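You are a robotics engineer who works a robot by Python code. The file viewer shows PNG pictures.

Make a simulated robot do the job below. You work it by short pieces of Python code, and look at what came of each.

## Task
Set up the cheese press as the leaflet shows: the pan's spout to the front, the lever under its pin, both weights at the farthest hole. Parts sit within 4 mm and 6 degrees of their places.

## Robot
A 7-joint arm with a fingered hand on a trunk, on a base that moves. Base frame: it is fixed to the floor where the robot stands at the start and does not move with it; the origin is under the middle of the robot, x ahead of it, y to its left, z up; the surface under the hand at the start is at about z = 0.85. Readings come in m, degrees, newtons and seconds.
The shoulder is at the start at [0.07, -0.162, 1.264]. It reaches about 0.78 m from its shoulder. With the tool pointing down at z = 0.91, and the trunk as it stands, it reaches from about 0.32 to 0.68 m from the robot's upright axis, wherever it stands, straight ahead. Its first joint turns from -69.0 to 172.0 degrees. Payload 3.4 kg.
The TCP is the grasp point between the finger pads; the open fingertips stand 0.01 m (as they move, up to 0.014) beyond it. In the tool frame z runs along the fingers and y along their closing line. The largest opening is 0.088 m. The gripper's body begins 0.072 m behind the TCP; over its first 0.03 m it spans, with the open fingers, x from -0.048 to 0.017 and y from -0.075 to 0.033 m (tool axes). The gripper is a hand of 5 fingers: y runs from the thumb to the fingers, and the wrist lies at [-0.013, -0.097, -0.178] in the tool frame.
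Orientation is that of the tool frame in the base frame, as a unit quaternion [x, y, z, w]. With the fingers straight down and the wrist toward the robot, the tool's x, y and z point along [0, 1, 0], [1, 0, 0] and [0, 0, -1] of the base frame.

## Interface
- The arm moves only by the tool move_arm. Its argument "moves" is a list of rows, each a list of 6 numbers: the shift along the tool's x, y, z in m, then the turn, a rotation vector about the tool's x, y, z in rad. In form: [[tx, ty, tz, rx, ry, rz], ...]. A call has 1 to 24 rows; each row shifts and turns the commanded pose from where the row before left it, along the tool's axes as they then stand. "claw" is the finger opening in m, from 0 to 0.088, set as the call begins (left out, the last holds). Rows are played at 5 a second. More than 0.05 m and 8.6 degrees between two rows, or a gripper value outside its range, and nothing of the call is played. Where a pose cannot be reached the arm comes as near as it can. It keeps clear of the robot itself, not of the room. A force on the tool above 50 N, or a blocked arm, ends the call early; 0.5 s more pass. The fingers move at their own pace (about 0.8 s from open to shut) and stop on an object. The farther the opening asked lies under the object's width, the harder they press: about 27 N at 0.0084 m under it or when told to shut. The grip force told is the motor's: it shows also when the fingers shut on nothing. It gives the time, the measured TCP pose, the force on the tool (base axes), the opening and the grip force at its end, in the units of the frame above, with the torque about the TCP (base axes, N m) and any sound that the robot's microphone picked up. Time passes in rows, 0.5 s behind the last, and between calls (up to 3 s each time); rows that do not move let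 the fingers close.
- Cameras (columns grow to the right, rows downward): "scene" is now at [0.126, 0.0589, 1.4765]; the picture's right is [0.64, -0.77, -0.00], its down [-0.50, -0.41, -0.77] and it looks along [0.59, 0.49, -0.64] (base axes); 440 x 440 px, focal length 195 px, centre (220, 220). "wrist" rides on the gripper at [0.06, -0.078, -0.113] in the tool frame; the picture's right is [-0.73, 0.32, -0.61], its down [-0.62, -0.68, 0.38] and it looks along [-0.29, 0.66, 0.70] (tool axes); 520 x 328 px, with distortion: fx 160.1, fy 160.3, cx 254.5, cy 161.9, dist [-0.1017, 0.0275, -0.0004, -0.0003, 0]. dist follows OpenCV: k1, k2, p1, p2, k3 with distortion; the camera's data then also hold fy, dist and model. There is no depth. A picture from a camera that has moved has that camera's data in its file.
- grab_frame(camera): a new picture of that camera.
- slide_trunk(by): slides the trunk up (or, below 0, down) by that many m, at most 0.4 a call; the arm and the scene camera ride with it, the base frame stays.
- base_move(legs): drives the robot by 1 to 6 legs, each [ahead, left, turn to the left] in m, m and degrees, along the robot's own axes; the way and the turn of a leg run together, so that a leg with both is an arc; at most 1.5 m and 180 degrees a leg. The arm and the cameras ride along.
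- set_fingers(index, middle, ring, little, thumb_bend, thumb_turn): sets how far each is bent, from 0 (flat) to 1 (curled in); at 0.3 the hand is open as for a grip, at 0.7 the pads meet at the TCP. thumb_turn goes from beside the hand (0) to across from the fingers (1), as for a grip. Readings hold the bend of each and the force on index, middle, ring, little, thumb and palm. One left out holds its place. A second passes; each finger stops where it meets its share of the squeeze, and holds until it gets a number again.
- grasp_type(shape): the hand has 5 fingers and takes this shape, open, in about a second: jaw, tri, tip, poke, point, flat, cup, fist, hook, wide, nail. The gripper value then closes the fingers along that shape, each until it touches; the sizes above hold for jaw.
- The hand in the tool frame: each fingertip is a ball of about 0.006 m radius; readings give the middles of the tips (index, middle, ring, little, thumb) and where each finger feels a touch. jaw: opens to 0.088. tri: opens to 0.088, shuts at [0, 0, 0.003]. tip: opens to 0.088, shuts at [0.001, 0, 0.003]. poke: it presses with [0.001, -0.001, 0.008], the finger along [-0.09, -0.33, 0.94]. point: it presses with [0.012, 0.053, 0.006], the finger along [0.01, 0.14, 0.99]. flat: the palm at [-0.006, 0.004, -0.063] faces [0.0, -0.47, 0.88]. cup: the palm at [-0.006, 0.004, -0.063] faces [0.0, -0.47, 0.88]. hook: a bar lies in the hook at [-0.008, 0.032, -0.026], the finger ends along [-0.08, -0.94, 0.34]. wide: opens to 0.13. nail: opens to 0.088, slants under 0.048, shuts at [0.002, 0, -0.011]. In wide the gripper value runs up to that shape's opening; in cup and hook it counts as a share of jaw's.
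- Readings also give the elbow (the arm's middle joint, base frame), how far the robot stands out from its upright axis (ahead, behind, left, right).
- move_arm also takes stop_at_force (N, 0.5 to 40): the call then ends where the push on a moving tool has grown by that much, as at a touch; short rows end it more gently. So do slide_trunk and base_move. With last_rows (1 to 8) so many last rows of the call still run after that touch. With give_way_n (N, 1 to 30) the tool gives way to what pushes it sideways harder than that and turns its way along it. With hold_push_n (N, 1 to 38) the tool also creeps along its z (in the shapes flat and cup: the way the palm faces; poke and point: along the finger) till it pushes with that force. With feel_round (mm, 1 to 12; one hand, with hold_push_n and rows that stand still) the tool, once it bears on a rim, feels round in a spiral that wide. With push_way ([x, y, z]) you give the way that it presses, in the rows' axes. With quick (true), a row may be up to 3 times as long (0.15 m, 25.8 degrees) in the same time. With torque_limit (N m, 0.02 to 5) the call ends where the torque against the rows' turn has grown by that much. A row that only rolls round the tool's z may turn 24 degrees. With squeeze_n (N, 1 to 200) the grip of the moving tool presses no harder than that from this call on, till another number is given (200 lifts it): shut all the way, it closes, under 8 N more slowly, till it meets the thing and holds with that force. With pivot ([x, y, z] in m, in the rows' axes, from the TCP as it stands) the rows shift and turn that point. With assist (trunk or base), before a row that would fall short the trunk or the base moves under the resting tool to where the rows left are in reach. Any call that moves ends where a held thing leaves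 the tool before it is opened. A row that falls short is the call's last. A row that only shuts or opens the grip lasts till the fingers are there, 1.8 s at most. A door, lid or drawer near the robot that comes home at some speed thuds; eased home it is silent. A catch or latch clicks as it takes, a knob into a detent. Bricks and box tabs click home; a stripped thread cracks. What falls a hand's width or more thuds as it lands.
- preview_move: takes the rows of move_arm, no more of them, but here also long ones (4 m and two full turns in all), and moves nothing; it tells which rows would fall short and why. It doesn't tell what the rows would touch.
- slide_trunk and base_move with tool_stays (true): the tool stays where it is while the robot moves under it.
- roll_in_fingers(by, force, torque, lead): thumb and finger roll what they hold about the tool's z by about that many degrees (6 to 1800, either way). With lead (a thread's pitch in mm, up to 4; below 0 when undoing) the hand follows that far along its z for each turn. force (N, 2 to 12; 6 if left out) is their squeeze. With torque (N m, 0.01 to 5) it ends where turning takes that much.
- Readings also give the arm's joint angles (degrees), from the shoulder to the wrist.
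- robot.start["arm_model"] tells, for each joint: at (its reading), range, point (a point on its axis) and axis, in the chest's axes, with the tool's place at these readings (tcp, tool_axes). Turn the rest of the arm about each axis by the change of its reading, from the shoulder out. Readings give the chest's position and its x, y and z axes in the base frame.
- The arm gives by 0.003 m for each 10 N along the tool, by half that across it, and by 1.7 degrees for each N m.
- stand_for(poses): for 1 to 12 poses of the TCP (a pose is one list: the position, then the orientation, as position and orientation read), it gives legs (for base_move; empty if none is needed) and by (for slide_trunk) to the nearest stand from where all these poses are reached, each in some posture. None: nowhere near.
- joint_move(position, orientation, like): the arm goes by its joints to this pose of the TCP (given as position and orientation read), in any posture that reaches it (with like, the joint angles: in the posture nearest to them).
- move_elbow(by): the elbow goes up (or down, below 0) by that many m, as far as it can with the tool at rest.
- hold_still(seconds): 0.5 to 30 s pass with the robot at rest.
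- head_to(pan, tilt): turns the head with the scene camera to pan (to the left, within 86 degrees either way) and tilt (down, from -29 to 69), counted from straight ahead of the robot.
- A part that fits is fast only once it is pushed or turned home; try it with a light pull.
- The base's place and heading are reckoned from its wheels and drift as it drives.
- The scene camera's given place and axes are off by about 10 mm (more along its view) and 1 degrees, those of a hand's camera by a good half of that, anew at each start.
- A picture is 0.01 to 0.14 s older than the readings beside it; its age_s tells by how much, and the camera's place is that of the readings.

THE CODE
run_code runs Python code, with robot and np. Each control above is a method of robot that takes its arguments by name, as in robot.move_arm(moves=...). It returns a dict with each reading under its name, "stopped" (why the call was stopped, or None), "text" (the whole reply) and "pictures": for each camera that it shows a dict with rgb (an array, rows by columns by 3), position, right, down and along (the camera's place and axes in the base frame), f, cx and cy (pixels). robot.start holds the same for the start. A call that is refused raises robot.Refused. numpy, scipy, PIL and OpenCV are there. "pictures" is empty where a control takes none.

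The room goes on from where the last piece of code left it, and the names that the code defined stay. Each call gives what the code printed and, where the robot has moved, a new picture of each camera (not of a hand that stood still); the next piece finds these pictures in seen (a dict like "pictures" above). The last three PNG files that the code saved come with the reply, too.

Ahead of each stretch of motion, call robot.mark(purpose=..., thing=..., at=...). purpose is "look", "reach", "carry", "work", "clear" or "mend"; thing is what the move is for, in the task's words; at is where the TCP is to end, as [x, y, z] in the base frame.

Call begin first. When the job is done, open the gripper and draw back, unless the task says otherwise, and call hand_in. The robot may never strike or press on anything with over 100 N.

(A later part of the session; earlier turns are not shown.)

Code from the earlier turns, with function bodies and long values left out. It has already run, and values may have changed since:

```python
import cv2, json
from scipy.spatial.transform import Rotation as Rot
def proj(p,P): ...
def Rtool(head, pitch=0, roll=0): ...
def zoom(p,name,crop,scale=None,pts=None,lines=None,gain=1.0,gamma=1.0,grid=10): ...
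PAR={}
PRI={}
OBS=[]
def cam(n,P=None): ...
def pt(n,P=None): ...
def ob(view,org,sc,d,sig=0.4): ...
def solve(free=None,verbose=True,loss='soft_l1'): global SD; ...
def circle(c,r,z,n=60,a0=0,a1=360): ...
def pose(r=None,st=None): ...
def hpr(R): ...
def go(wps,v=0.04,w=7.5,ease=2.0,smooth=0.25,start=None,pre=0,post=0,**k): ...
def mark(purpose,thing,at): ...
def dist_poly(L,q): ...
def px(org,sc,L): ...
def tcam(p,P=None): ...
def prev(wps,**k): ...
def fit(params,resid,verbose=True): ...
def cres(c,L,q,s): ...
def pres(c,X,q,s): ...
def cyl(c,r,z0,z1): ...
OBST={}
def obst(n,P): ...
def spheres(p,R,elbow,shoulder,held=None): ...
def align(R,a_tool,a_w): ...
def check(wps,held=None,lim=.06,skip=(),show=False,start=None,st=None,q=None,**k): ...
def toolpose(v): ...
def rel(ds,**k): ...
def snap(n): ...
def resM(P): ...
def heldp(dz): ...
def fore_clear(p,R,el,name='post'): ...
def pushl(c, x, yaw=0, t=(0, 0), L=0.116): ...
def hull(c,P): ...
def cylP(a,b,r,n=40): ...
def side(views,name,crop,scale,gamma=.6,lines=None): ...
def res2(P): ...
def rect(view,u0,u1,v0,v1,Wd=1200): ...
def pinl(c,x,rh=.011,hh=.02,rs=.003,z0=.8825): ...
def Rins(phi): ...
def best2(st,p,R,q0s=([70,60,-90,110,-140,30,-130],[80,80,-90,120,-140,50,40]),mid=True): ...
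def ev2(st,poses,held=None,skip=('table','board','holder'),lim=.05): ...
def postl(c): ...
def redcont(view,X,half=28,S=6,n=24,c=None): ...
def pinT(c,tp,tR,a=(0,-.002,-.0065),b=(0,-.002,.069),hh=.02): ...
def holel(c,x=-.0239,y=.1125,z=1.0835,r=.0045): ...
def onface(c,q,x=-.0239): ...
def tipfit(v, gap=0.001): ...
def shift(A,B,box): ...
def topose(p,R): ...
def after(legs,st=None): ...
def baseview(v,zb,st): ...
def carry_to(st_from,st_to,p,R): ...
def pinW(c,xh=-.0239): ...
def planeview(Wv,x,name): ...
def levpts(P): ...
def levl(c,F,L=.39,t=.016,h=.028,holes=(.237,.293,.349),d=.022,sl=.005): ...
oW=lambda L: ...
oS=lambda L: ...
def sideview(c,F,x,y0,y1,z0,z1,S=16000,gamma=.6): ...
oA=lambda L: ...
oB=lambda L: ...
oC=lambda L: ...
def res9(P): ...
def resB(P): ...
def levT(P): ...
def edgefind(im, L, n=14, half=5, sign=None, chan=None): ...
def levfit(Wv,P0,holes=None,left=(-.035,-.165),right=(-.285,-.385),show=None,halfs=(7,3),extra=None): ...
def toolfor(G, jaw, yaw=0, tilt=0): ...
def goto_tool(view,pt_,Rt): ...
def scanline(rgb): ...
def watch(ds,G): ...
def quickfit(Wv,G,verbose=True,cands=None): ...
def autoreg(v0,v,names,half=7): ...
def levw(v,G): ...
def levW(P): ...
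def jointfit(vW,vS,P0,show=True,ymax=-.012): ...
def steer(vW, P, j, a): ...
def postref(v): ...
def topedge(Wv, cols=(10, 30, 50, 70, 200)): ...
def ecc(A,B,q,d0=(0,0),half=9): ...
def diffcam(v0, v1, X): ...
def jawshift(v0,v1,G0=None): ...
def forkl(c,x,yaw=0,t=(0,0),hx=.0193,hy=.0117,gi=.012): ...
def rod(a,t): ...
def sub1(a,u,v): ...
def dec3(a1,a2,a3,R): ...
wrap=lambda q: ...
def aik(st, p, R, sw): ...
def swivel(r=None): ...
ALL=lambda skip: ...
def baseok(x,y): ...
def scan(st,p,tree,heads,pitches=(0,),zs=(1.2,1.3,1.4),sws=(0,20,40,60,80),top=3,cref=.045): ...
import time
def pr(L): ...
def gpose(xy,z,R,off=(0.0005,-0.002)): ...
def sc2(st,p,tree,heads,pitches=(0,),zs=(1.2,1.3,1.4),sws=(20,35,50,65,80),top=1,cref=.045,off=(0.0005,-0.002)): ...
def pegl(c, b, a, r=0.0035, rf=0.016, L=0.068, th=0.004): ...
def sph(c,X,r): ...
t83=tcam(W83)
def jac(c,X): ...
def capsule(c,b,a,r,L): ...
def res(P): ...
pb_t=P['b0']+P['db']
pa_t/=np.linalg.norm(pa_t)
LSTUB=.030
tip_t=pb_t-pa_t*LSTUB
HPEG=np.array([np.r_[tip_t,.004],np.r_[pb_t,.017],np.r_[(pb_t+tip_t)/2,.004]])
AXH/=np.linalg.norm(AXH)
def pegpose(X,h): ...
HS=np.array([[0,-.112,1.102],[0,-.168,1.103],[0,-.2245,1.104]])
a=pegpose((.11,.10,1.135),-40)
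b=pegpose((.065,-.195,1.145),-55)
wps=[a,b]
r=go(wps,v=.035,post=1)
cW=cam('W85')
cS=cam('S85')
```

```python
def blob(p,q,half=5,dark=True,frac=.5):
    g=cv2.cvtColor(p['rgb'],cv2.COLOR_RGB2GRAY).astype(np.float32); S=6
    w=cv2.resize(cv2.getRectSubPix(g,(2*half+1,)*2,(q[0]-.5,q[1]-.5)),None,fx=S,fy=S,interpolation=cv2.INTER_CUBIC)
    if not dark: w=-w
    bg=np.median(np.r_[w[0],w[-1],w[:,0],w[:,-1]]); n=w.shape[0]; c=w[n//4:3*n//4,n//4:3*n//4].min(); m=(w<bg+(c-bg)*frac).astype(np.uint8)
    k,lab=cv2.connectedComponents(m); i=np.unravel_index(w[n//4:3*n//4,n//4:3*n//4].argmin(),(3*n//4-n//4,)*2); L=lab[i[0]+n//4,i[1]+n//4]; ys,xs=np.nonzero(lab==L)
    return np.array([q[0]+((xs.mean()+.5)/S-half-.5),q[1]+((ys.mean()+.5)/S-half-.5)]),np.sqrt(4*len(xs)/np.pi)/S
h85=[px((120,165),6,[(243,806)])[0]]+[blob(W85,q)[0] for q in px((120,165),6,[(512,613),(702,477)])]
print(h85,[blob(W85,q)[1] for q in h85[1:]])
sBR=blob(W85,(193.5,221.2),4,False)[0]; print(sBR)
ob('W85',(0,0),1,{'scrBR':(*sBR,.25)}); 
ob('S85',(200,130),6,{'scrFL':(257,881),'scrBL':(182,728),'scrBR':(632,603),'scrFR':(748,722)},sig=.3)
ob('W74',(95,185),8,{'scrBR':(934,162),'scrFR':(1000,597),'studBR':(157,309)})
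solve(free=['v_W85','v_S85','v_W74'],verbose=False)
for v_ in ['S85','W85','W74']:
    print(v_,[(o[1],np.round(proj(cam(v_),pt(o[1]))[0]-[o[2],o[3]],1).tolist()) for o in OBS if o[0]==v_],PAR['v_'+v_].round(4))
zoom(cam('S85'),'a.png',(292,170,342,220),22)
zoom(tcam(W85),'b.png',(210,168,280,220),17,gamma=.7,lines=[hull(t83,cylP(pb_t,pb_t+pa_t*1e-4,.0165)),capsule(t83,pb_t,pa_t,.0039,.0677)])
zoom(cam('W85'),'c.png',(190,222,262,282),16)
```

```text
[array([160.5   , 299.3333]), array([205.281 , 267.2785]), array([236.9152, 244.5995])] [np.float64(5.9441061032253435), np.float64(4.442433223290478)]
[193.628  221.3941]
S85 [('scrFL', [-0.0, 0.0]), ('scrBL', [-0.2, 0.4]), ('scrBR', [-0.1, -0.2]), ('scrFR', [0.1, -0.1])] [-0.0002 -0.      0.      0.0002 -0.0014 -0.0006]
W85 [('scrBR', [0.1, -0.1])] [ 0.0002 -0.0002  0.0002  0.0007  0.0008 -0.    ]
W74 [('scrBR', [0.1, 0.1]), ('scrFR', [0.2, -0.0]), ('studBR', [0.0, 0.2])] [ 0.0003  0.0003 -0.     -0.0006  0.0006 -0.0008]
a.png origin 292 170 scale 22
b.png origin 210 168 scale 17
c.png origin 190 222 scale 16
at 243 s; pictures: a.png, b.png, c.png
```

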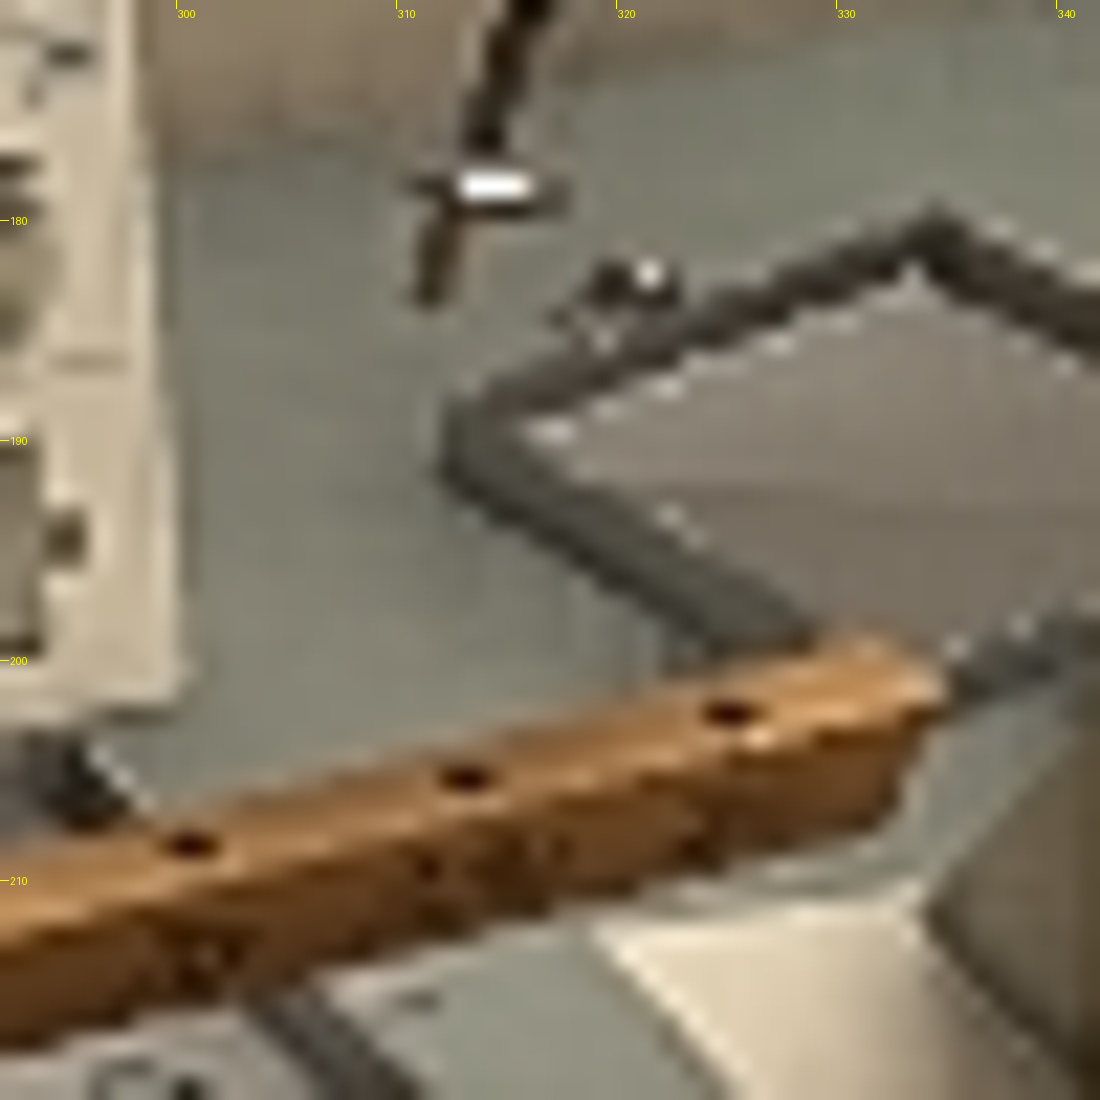

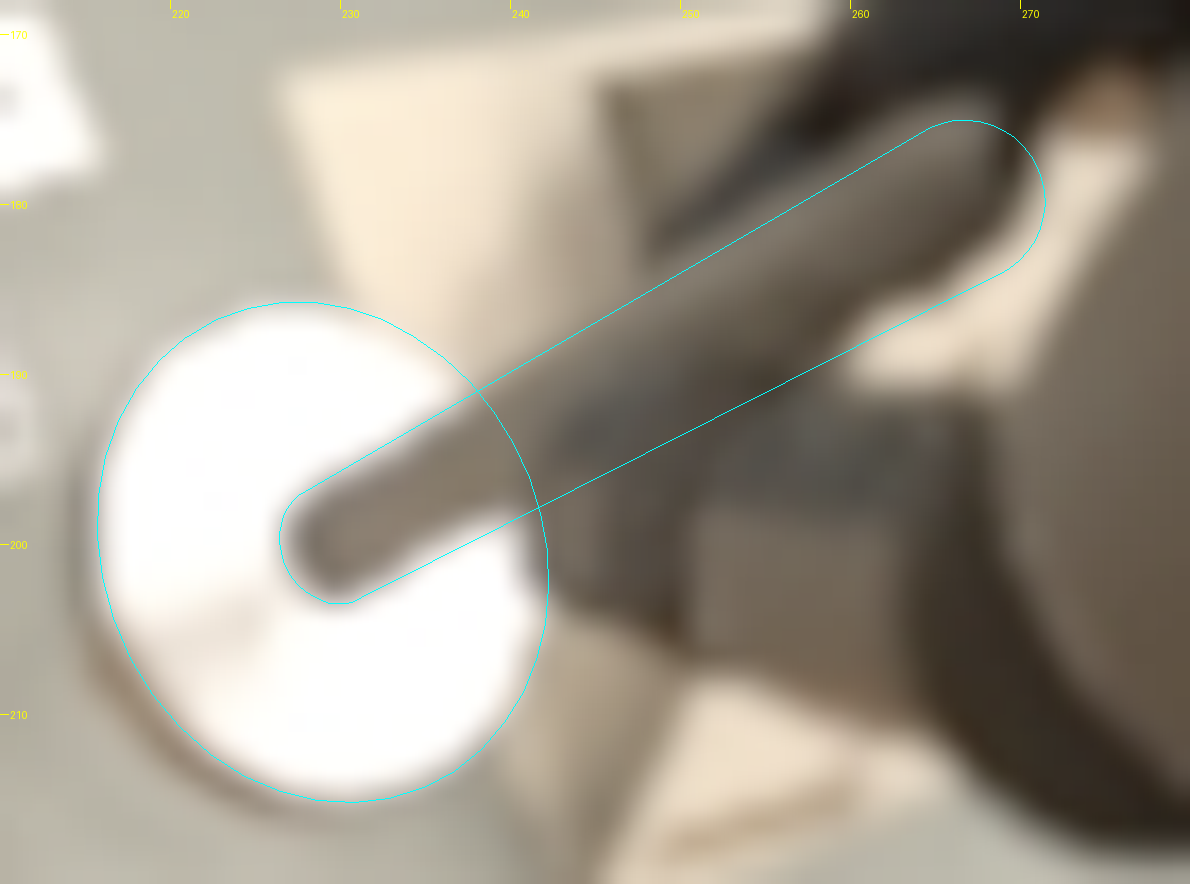

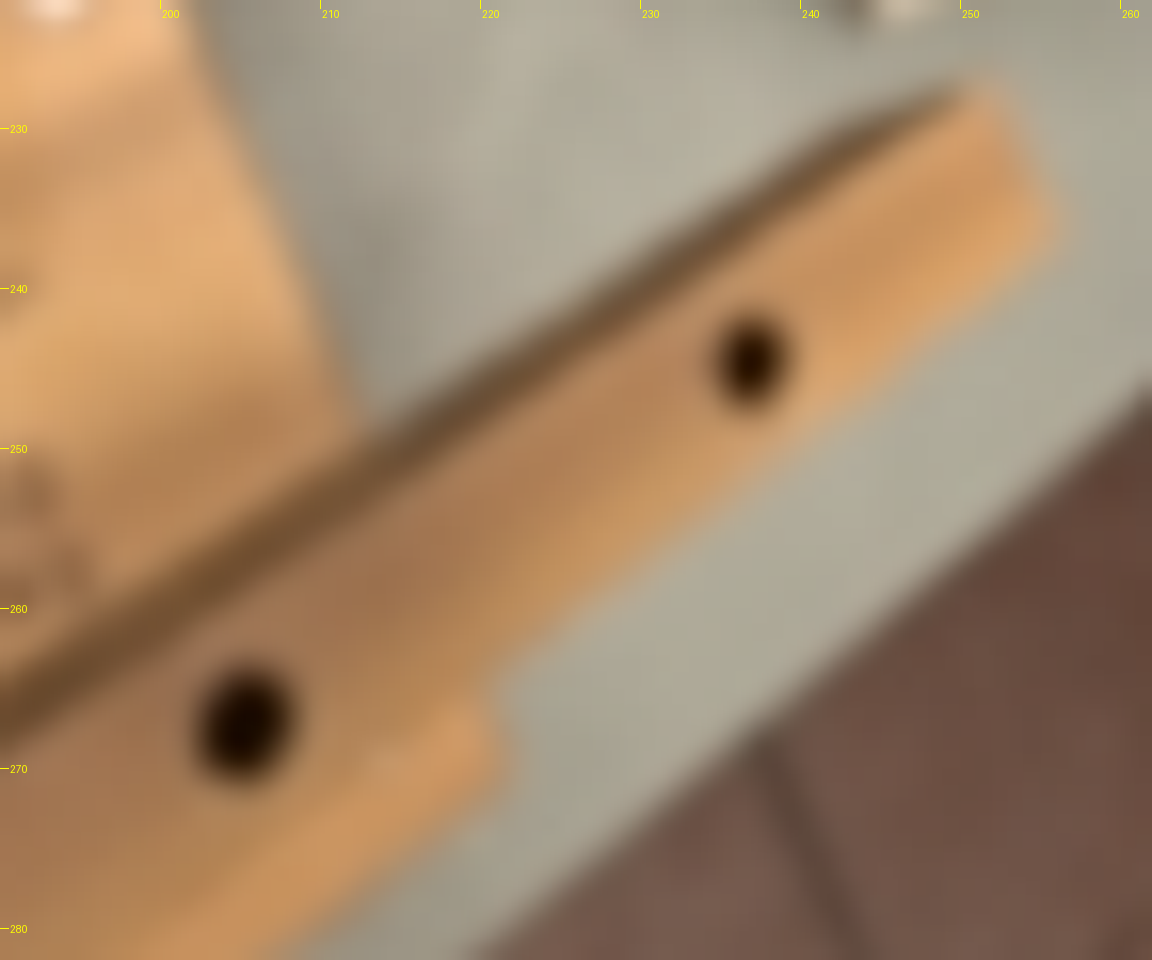

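```python
hS85=px((292,170),22,[(190,845),(465,778),(730,713)])
h74=px((95,185),8,[(658,519),(1057,409)]); hS74=px((185,195),8,[(703,230),(840,222),(977,217)])
def holes(P): 
    return np.array([[P['x']-P['dx']*k,P['y']+P['s']*k,P['z']-P['dz']*k] for k in (2,1,0)])
cs={v_:cam(v_) for v_ in ['W85','S85','W74','S74']}
def res(P):
    H=holes(P)
    return [pres(cs['W85'],H,np.array(h85),np.array([[.6],[.25],[.25]])),pres(cs['S85'],H,hS85,.45),pres(cs['W74'],H[:2],h74,.5),pres(cs['S74'],H,hS74,.8)]
P=fit({'x':(0,.01),'y':(-.2245,.01),'z':(1.102,.01),'s':(.056,.003),'dx':(0,.002),'dz':(.0005,.001)},res); HL=holes(P); print(HL)
fl6=px((210,168),17,[(98,520),(122,420),(200,332),(300,296),(390,322),(450,372),(540,640),(505,715),(430,780),(340,802),(240,775),(150,690),(110,600)])
rod6=px((210,168),17,[(340,478),(440,420),(580,335),(720,215),(860,135),(410,565),(480,522),(880,310),(940,285),(990,248)])
cap6=px((210,168),17,[(965,88),(1022,112),(1040,175)])
def pegfit(fl_,rd_,cp_,b0,a0):
    def res(P):
        a=np.r_[P['a'],-1]; a/=np.linalg.norm(a); b=P['b']; f=hull(t83,cylP(b,b+a*1e-4,.0165)); rd=capsule(t83,b,a,.0039,.0677)
        return [dist_poly(f,fl_)/.3,dist_poly(rd,rd_)/.5,dist_poly(rd,cp_)/.5]
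    P=fit({'b':(b0,[.002,.002,.0003]),'a':(-a0[:2]/a0[2],.03)},res); a=np.r_[P['a'],-1]; return P['b'],a/np.linalg.norm(a)
pb_t,pa_t=pegfit(fl6,rod6,cap6,pb_t,pa_t); tip_t=pb_t-pa_t*LSTUB; print(pb_t,pa_t,tip_t,'grip',pb_t+pa_t*(pb_t[2]-.003))
p5,R5=toolpose('W85'); print('scene check',((proj(cs['S85'],np.array([p5+R5@pb_t,p5+R5@tip_t]))-[292,170])*22).round())
```

```text
x 0.0028 +- 0.0004
  y -0.2242 +- 0.0007
  z 1.0972 +- 0.0011
  s 0.0559 +- 0.0004
  dx 0.0004 +- 0.0003
  dz -0.0 +- 0.0007
  res [[0.6, -0.2, 0.4, 0.3, 0.1, -0.0], [0.0, 0.4, -0.1, 0.1, -0.2, -0.2], [-0.6, -0.1, -0.1, -0.4], [-0.4, -0.1, -0.5, 0.2, -0.7, -0.1]]
[[ 0.0019 -0.1123  1.0972]
 [ 0.0024 -0.1682  1.0972]
 [ 0.0028 -0.2242  1.0972]]
  b [0.0004 0.0006 0.0438] +- [0.0002 0.0002 0.0003]
  a [0.0461 0.0582] +- [0.0053 0.007 ]
  res [[0.2, 0.9, 0.7, -1.5, -0.8, 0.6, 0.2, 0.7, 0.6, -0.5, -0.8, -0.3, 0.2], [1.0, 1.5, 1.8, -1.4, -0.6, 0.5, 0.9, -0.1, -0.9, 0.0], [-0.4, -0.5, 0.3]]
[0.0004 0.0006 0.0438] [ 0.0459  0.058  -0.9973] [-0.001  -0.0011  0.0738] grip [0.0023 0.003  0.0031]
scene check [[481. 160.]
 [430. 314.]]
at 243 s; pictures: none, as the robot has not moved
```

```python
AXH=np.array([0,0.,1.]); H3=HL[2].copy()
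a=goto_tool('W85',*pegpose(H3+[.008,.003,.034],-55)); b=goto_tool('W85',*pegpose(H3+[0,0,.0135],-55))
wps=[a,(*b,.012)]; print(hpr(b[1])); r=prev(wps,v=.022)
r=go(wps,v=.022,post=2); print(r['fingertips'])
snap(86); cW=cam('W86'); cS=cam('S86')
zoom(cW,'a.png',(90,165,290,300),6,pts=proj(cW,np.vstack([HL,[pt(n) for n in ['scrBR','scrFR']]])))
zoom(tcam(W86),'b.png',(200,168,280,222),15,gamma=.8,lines=[hull(t83,cylP(pb_t,pb_t+pa_t*1e-4,.0165)),capsule(t83,pb_t,pa_t,.0039,.0677)])
zoom(cS,'c.png',(305,172,345,215),24)
```

```text
[-55.    3.4   2.7]
7 rows: every row is in reach
stopped: None | time 245.0 | position [0.5, -0.0207, 1.1839] | force [-0.2, -1.1, -0.3] | wrist_torque [-0.02, 0.02, 0.01] | width 0.0037 | grip_force 7.5 | finger forces [6.1, 0.0, 0.1, 0.0, 5.9, 0.1] | joint angles [-0.6, 84.5, 18.9, 59.7, -128.9, 70.6, -137.4] | elbow [0.2395, 0.2305, 1.3053] | robot x, y, heading [0.1228, 0.6966, 2.4] | trunk travel left (down, up) [-0.811, 0.129]
   extra: {'mean force': [-0.39, 0.38, -0.94], 'touch': [[0.0018, 0.005, 0.0032], None, None, None, [0.002, -0.0018, 0.003]], "joints allow a turn about the tool's z of": [50.0, -20.0]}
  at [-0.0035 -0.2216  1.1839] head/pitch/roll [-54.8   3.1   2.5]
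[[0.0011, 0.008, 0.003], [-0.0069, -0.0027, -0.049], [-0.0217, -0.0043, -0.0551], [-0.0314, -0.0038, -0.0587], [0.001, -0.0064, 0.0029]]
a.png origin 90 165 scale 6
b.png origin 200 168 scale 15
c.png origin 305 172 scale 24
at 245 s; pictures: scene, wrist, a.png, b.png, c.png
```

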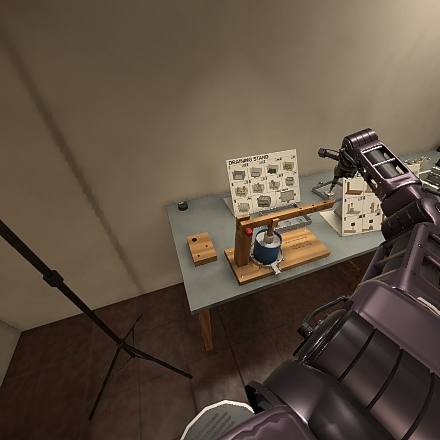

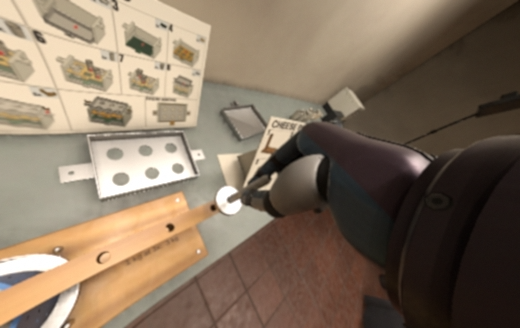

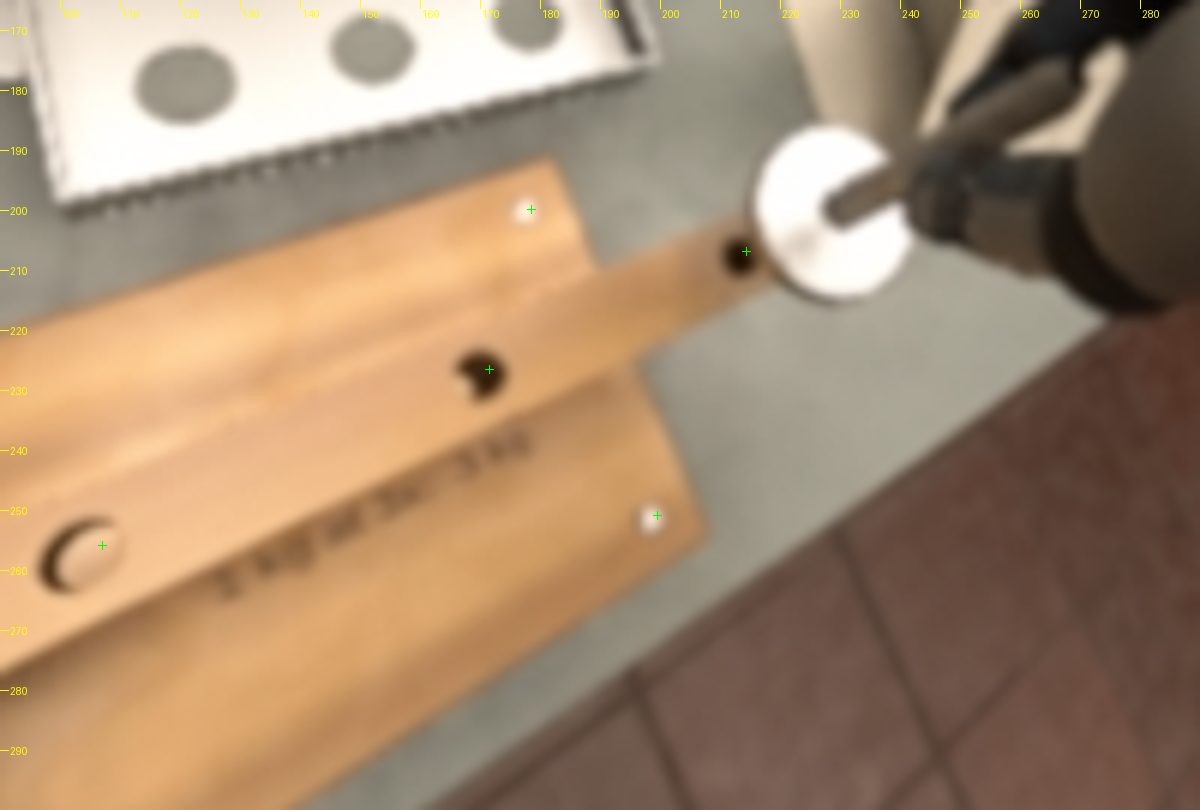

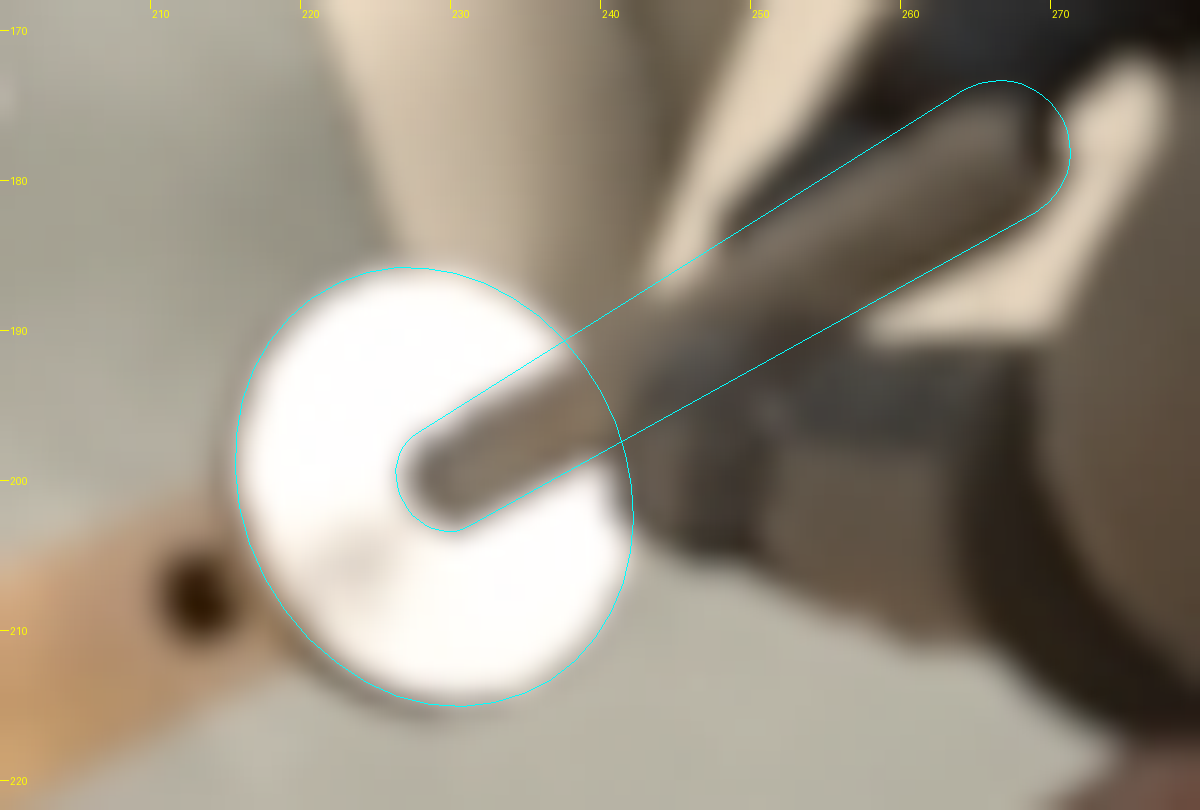

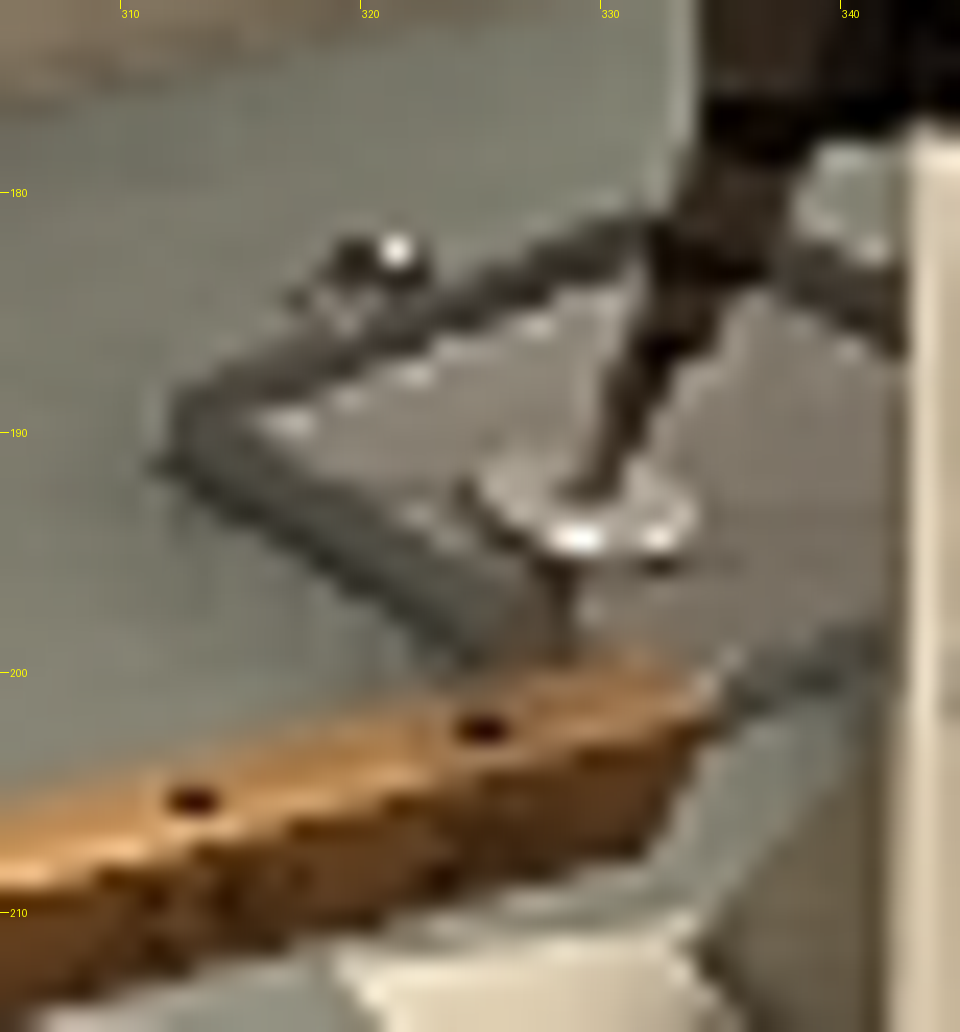

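```python
s1=blob(W86,(177.8,200.2),4,False)[0]; s2=blob(W86,(198.7,251.5),4,False)[0]; print(s1,s2)
h3,d3=blob(W86,(213.3,207.6),4); print(h3,d3)
ob('W86',(0,0),1,{'scrBR':(*s1,.2),'scrFR':(*s2,.2)})
solve(free=['v_W86'],verbose=False); print(PAR['v_W86'].round(4),[(o[1],np.round(proj(cam('W86'),pt(o[1]))[0]-[o[2],o[3]],1).tolist()) for o in OBS if o[0]=='W86'])
zoom(cam('W86'),'a.png',(92,215,182,270),13,lines=[proj(cam('W86'),circle(h,.004,h[2])) for h in HL])
zoom(cam('W85'),'b.png',(150,255,220,310),16,lines=[proj(cam('W85'),circle(h,.004,h[2])) for h in HL])
print(PRI['v_W86'])
```

```text
[177.6802 200.3687] [198.6785 251.396 ]
[213.4348 207.8931] 5.52150464487542
[ 0.0008 -0.0004  0.0004  0.0013  0.0023 -0.0003] [('scrBR', [0.1, -0.1]), ('scrFR', [0.1, -0.0])]
a.png origin 92 215 scale 13
b.png origin 150 255 scale 16
(array([0., 0., 0., 0., 0., 0.]), array([0.0006, 0.0006, 0.0006, 0.0015, 0.0015, 0.0015]))
at 245 s; pictures: a.png, b.png
```

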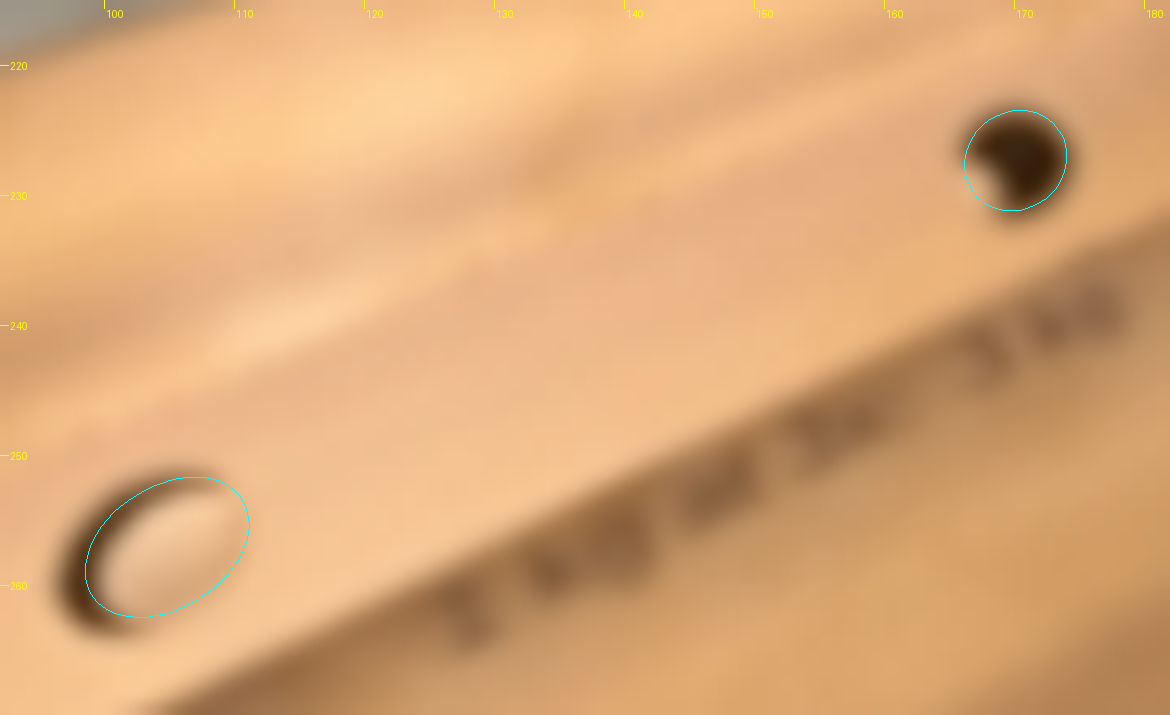

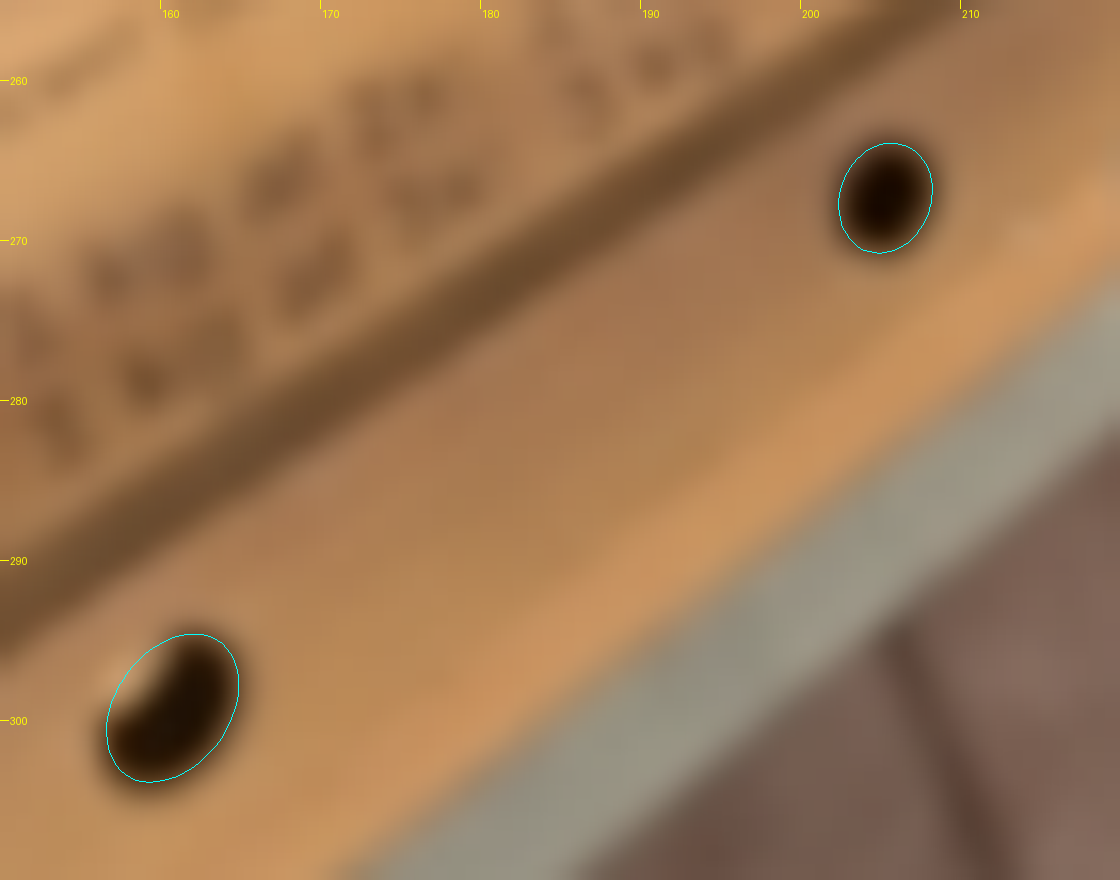

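```python
e1=px((92,215),13,[(55,580),(75,530),(120,488),(185,467),(70,618),(110,638)]); e2=px((92,215),13,[(958,150),(980,112),(1020,100),(1062,122),(1076,162),(1058,207),(1012,224)])
e1b=px((150,255),16,[(100,740),(115,783),(150,796),(205,772),(238,722),(243,675),(222,637),(190,628)])
def camd(c,d):
    q=dict(c); Rc=np.c_[c['right'],c['down'],c['along']]; o=c['position']+Rc@d[:3]; Rc=Rc@Rot.from_rotvec(d[3:]).as_matrix(); q.update(position=o,right=Rc[:,0],down=Rc[:,1],along=Rc[:,2]); return q
cs={v_:cam(v_) for v_ in ['W85','S85','W74','S74','W86']}; SG=[.0006]*3+[.0015]*3
def res(P):
    H=holes(P); c5=camd(cs['W85'],P['d5']); c6=camd(cs['W86'],P['d6'])
    return [pres(c5,H[1:],np.array(h85[1:]),.2),cres(c5,circle(H[0],P['r'],H[0][2]),e1b,.4),pres(c5,pt('scrBR'),sBR,.2),
      pres(c6,H[2],h3,.2),cres(c6,circle(H[0],P['r'],H[0][2]),e1,.4),cres(c6,circle(H[1],P['r'],H[1][2]),e2,.4),pres(c6,np.array([pt('scrBR'),pt('scrFR')]),np.array([s1,s2]),.2),
      pres(cs['S85'],H,hS85,.5),pres(cs['W74'],H[:2],h74,.8),pres(cs['S74'],H,hS74,.9)]
P=fit({'x':(0,.01),'y':(-.2245,.01),'z':(1.098,.01),'s':(.056,.003),'dx':(0,.002),'dz':(.0,.001),'r':(.0044,.001),'d5':([0]*6,SG),'d6':([0]*6,SG)},res); HL=holes(P); H3=HL[2].copy(); print(HL)
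PAR['v_W86']=PAR['v_W86']+P['d6']; PAR['v_W85']=PAR['v_W85']+P['d5']
o=(200,168)
fl7=px(o,15,[(238,465),(258,372),(320,298),(410,266),(490,288),(555,338),(632,560),(600,630),(535,688),(455,706),(370,685),(290,620),(250,540)])
rod7=px(o,15,[(440,425),(520,378),(650,300),(800,205),(920,135),(500,515),(570,478),(880,312),(950,265),(1010,225)])
cap7=px(o,15,[(1000,95),(1050,118),(1066,165)])
pb_t,pa_t=pegfit(fl7,rod7,cap7,pb_t,pa_t); LSTUB=.029; tip_t=pb_t-pa_t*LSTUB; print(pb_t,pa_t,tip_t)
p6,R6=toolpose('W86'); print('tip-hole',p6+R6@tip_t-H3,'axis',R6@pa_t)
print('scene check',((proj(cam('S85'),np.array([p6+R6@pb_t,p6+R6@tip_t,H3]))-[305,172])*24).round())
```

```text
x 0.0025 +- 0.0003
  y -0.2246 +- 0.0006
  z 1.0967 +- 0.0011
  s 0.0562 +- 0.0003
  dx 0.0002 +- 0.0001
  dz -0.0007 +- 0.0005
  r 0.0047 +- 0.0001
  d5 [ 0.0002 -0.     -0.0002  0.0001  0.0004  0.0001] +- [0.0004 0.0005 0.0005 0.0012 0.0011 0.0014]
  d6 [ 0.0001 -0.      0.0003  0.0001  0.0001 -0.0002] +- [0.0004 0.0004 0.0005 0.0011 0.0011 0.0013]
  res [[0.6, 0.3, -0.0, 0.0], [-1.4, -0.9, -0.3, 0.1, -0.2, -0.6, -0.7, -0.6], [0.1, -0.4], [-0.0, -0.3], [0.3, 0.0, 0.2, 0.4, 0.1, 0.6], [-0.1, 0.9, 0.8, 0.1, 0.2, 0.9, 0.4], [-0.2, -0.1, 0.1, 0.3], [0.0, -0.0, 0.1, -0.0, 0.0, 0.0], [-0.4, -0.0, 0.2, -0.2], [-0.4, -0.3, -0.4, 0.1, -0.5, 0.1]]
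[[ 0.002  -0.1121  1.0981]
 [ 0.0022 -0.1683  1.0974]
 [ 0.0025 -0.2246  1.0967]]
  b [0.0002 0.0006 0.044 ] +- [0.0002 0.0002 0.0003]
  a [0.0464 0.0474] +- [0.0051 0.0066]
  res [[0.2, 0.4, 0.2, -0.9, 0.3, 1.2, -0.3, 0.5, 0.6, 0.6, 0.3, -0.3, 0.1], [0.2, 0.5, 0.7, 0.3, 0.7, -0.2, -0.3, -0.5, 0.6, 1.5], [0.3, 0.2, 0.4]]
[0.0002 0.0006 0.044 ] [ 0.0463  0.0473 -0.9978] [-0.0012 -0.0008  0.0729]
tip-hole [-0.0018  0.0004  0.0143] axis [-0.0015  0.0096  1.    ]
scene check [[589. 508.]
 [523. 663.]
 [485. 730.]]
at 245 s; pictures: none, as the robot has not moved
```

```python
pS,_=pose()
ds=[(.001,-.0002,-.002),(.0009,-.0002,-.003),(0,0,-.003),(0,0,-.003),(0,0,-.003),(0,0,-.003),(0,0,-.004),(0,0,-.004),(0,0,-.004),(0,0,-.004),(0,0,-.003),(0,0,-.002),(0,0,-.002),(0,0,-.002),(0,0,-.001)]
r=rel(ds,stop_at_force=2.0); print(pose()[0]-pS,r['fingertips'])
snap(87)
zoom(tcam(W87),'b.png',(200,168,280,222),15,gamma=.8,lines=[hull(t83,cylP(pb_t,pb_t+pa_t*1e-4,.0165)),capsule(t83,pb_t,pa_t,.0039,.0677)])
zoom(cam('S87'),'c.png',(305,172,345,215),24)
```

```text
stopped: stopped in row 15: the force on the tool changed by as much as was asked; the commanded pose now lies on the row's line, as far along as the tool got | time 248.7 | position [0.5007, -0.0216, 1.1427] | force [0.1, -1.1, 0.4] | wrist_torque [-0.02, 0.0, 0.03] | width 0.0037 | grip_force 6.8 | finger forces [6.8, 0.1, 0.0, 0.0, 5.9, 0.1] | joint angles [-2.6, 81.5, 17.0, 59.4, -130.0, 66.0, -135.3] | elbow [0.2375, 0.2315, 1.2884] | robot x, y, heading [0.1228, 0.6966, 2.4] | trunk travel left (down, up) [-0.812, 0.128]
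   extra: {'touch': [[0.0013, 0.0048, 0.0028], None, None, None, [0.0024, -0.0017, 0.0026]], "joints allow a turn about the tool's z of": [30.0, -20.0], 'stopped in row 15': "the force on the tool changed by as much as was asked; the commanded pose now lies on the row's line, as far along as the tool got"}
  at [-0.0026 -0.2223  1.1427] head/pitch/roll [-54.8   3.1   2.5]
[ 0.0009 -0.0007 -0.0412] [[0.0011, 0.008, 0.003], [-0.0069, -0.0027, -0.049], [-0.0217, -0.0043, -0.0551], [-0.0314, -0.0038, -0.0587], [0.0002, -0.006, 0.0028]]
b.png origin 200 168 scale 15
c.png origin 305 172 scale 24
at 249 s; pictures: scene, wrist, b.png, c.png
```

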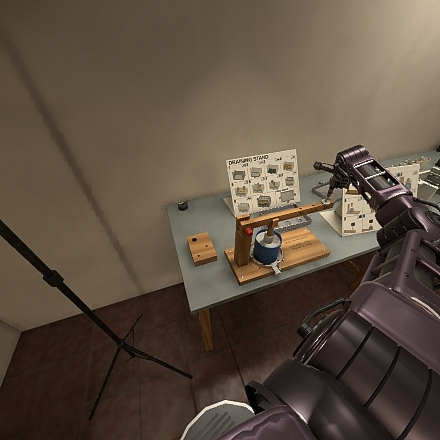

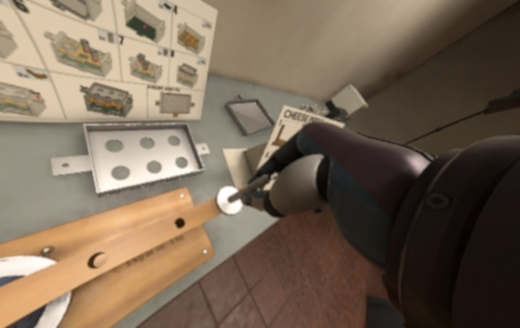

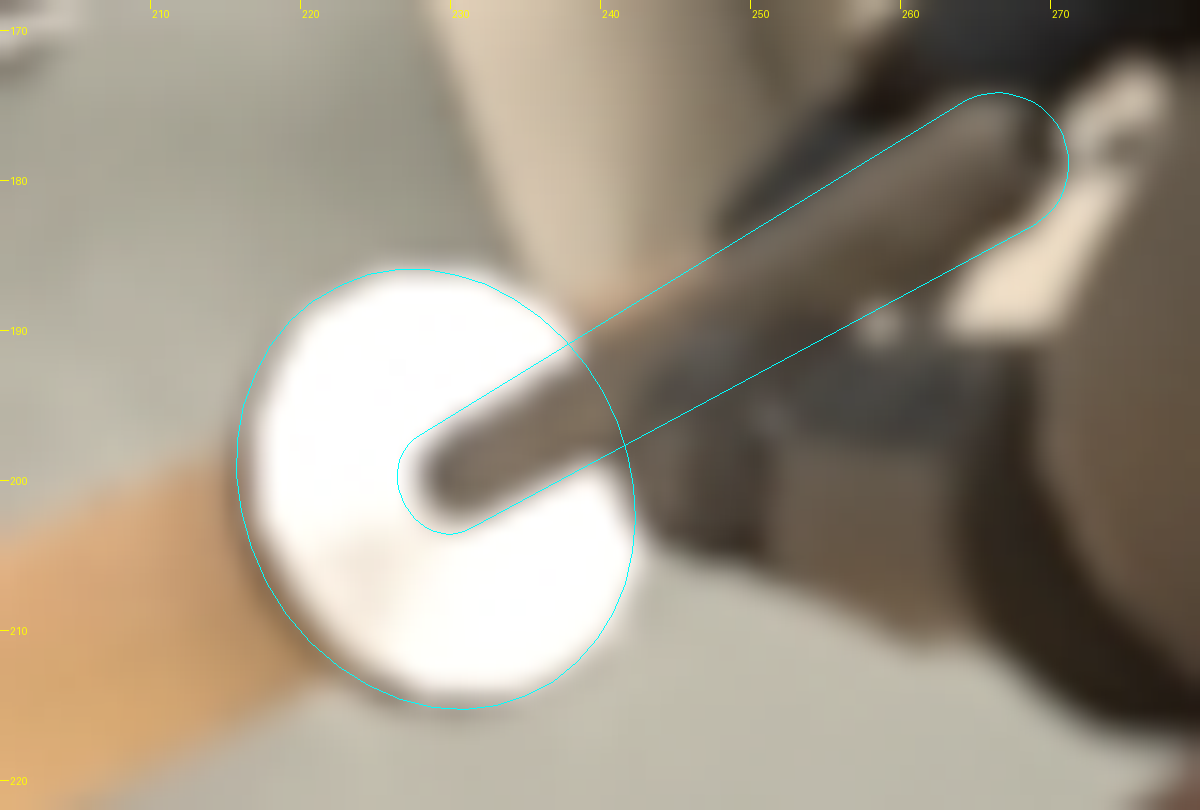

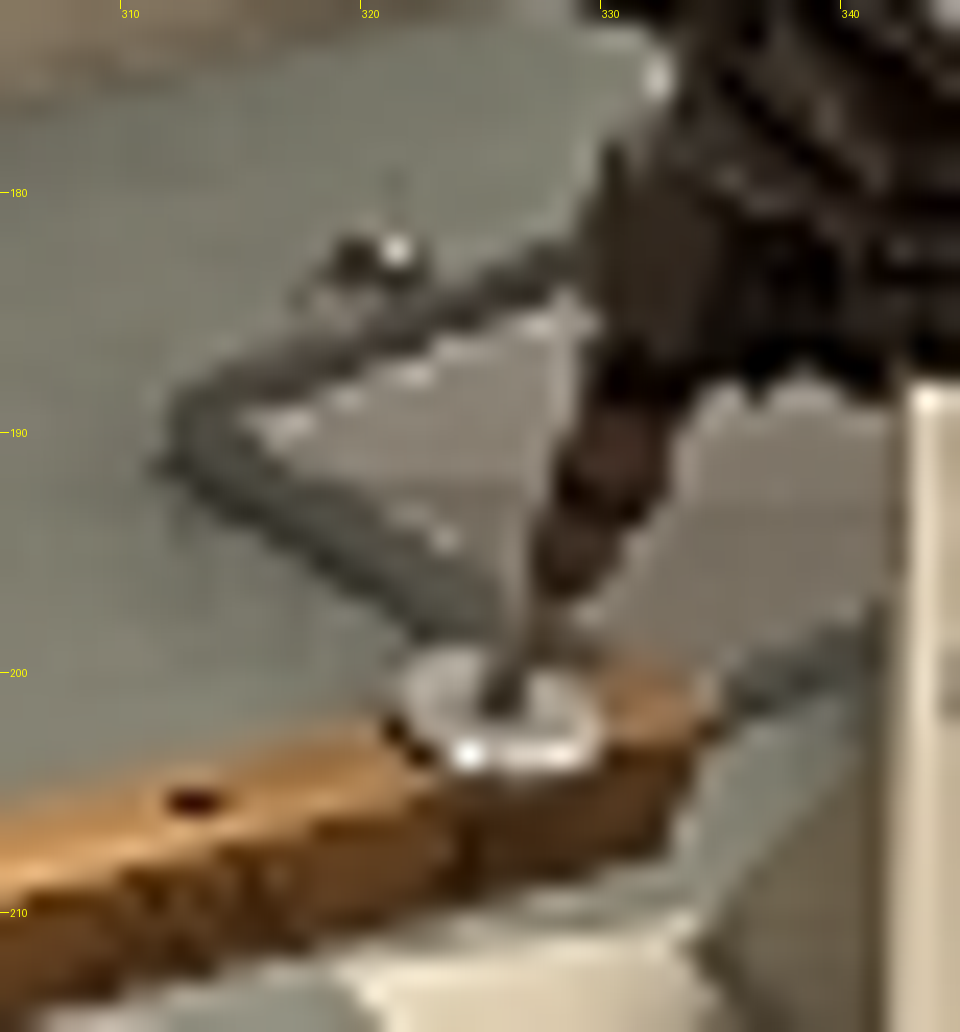

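```python
OBST.pop('peg'); obst('peg2',np.vstack([cyl((H3[0],H3[1]),.004,1.10,1.167),cyl((H3[0],H3[1]),.0165,1.097,1.10)]))
W1=np.array([.154,.032]); W2=np.array([.481,.262]); print(pt('w1'),pt('w2'))
def sc3(st,p,tree,heads,pitches,zs,sws,bhs,cref=.045):
    out={'A':[],'B':[]}
    for bh in bhs:
      for z in zs:
        for h in heads:
            for pi in pitches:
                R=Rtool(h,pi)
                for sw in sws:
                    s=[a for a in aik((st[0],st[1],bh,z),p,R,sw) if a[1][5]>10 and a[1][4]<-20 and a[1][6]<60 and a[0]>2]
                    if not s: continue
                    S=spheres(np.array(p),R,s[0][2],s[0][3])[6:]; cl=(tree.query(S[:,:3])[0]-S[:,3]).min()
                    for m,q,el,sh in s:
                        m=min(m,q[3]-15,abs(q[1]-90))
                        out['A' if q[1]>90 else 'B'].append((round(float(min(m/15,cl/cref)+.05*min(m/15,2)+.05*min(cl/cref,2)),2),'bh',bh,'z',z,'h',h,pi,'sw',sw,'m',round(m),round(float(cl),3),q.round().astype(int).tolist()))
    return {k:sorted(v,key=lambda a:-a[0])[:1] for k,v in out.items()}
TRw=ALL(('table',)); TRput=ALL(('table','peg2','lever'))
t0=time.time()
for b in [(-.345,.24),(-.38,.28),(-.33,.15),(-.42,.3)]:
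    print(b,round(baseok(*b),3))
    print('  w1 ',sc3(b,np.r_[W1,.867],TRw,(-60,-80,-100,-120),(0,),(1.2,1.28,1.36,1.44),(40,60,80),(35,50,65,80)))
    print('  w2 ',sc3(b,np.r_[W2,.867],TRw,(-15,0,15),(0,10),(1.15,1.2,1.25),(30,45,60,80),(50,65,80,95)))
    print('  put',sc3(b,np.r_[H3[:2],1.12],TRput,(-30,-55,-80),(0,),(1.25,1.35,1.44),(0,25,50),(5,20,35,50)))
    print(time.time()-t0)
```

```text
[0.1543 0.0325 0.8747] [0.4813 0.2621 0.8748]
(-0.345, 0.24) 0.024
  w1  {'A': [(1.71, 'bh', 50, 'z', 1.2, 'h', -120, 0, 'sw', 80, 'm', 24, 0.07, [-42, 121, -33, 101, -67, 49, -11])], 'B': [(1.7, 'bh', 65, 'z', 1.44, 'h', -120, 0, 'sw', 80, 'm', 26, 0.069, [8, 64, -91, 45, -67, 48, -25])]}
  w2  {'A': [(0.94, 'bh', 95, 'z', 1.15, 'h', -15, 10, 'sw', 30, 'm', 12, 0.067, [104, 113, -135, 32, -104, 32, -126])], 'B': [(1.04, 'bh', 65, 'z', 1.2, 'h', -15, 10, 'sw', 45, 'm', 19, 0.042, [72, 71, -120, 38, -111, 31, -98])]}
  put {'A': [(1.65, 'bh', 5, 'z', 1.35, 'h', -30, 0, 'sw', 25, 'm', 22, 0.174, [56, 115, -81, 122, -128, 41, -113])], 'B': [(0.73, 'bh', 5, 'z', 1.44, 'h', -55, 0, 'sw', 0, 'm', 9, 0.168, [-53, 65, 35, 119, -150, 72, -98])]}
1.0643997192382812
(-0.38, 0.28) 0.028
  w1  {'A': [(1.54, 'bh', 50, 'z', 1.2, 'h', -120, 0, 'sw', 80, 'm', 24, 0.063, [-42, 116, -35, 89, -64, 53, -23])], 'B': [(1.27, 'bh', 50, 'z', 1.36, 'h', -120, 0, 'sw', 60, 'm', 17, 0.052, [41, 73, -108, 59, -83, 61, -21])]}
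  w2  {'A': [], 'B': []}
  put {'A': [(2.09, 'bh', 5, 'z', 1.35, 'h', -30, 0, 'sw', 50, 'm', 28, 0.174, [8, 119, -53, 108, -128, 19, -99])], 'B': [(1.12, 'bh', 5, 'z', 1.44, 'h', -55, 0, 'sw', 0, 'm', 15, 0.168, [-44, 70, 30, 106, -145, 66, -104])]}
1.7087509632110596
(-0.33, 0.15) 0.03
  w1  {'A': [(1.69, 'bh', 80, 'z', 1.2, 'h', -120, 0, 'sw', 80, 'm', 25, 0.069, [20, 115, -102, 106, -70, 48, -7])], 'B': [(1.72, 'bh', 65, 'z', 1.44, 'h', -120, 0, 'sw', 80, 'm', 27, 0.07, [34, 62, -120, 58, -65, 47, -10])]}
  w2  {'A': [(0.79, 'bh', 95, 'z', 1.15, 'h', -15, 10, 'sw', 60, 'm', 11, 0.037, [65, 101, -126, 44, -96, 29, -98])], 'B': [(1.02, 'bh', 80, 'z', 1.25, 'h', 0, 10, 'sw', 60, 'm', 15, 0.042, [39, 75, -102, 30, -95, 14, -110])]}
  put {'A': [(0.88, 'bh', 35, 'z', 1.44, 'h', -80, 0, 'sw', 50, 'm', 11, 0.177, [59, 124, -118, 133, -148, 69, -30])], 'B': [(0.75, 'bh', 5, 'z', 1.44, 'h', -30, 0, 'sw', 0, 'm', 9, 0.174, [-57, 60, 34, 133, -154, 66, -112])]}
2.828843116760254
(-0.42, 0.3) 0.054
  w1  {'A': [(0.95, 'bh', 50, 'z', 1.2, 'h', -120, 0, 'sw', 80, 'm', 16, 0.038, [-50, 113, -28, 75, -58, 57, -34])], 'B': [(0.69, 'bh', 65, 'z', 1.36, 'h', -100, 0, 'sw', 80, 'm', 13, 0.028, [-6, 77, -76, 51, -78, 44, -41])]}
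  w2  {'A': [], 'B': []}
  put {'A': [(2.06, 'bh', 35, 'z', 1.44, 'h', -80, 0, 'sw', 50, 'm', 28, 0.177, [61, 118, -115, 91, -125, 45, -63])], 'B': [(1.35, 'bh', 5, 'z', 1.44, 'h', -30, 0, 'sw', 0, 'm', 18, 0.174, [-37, 72, 26, 91, -128, 47, -140])]}
3.431018352508545
at 249 s; pictures: none, as the robot has not moved
```

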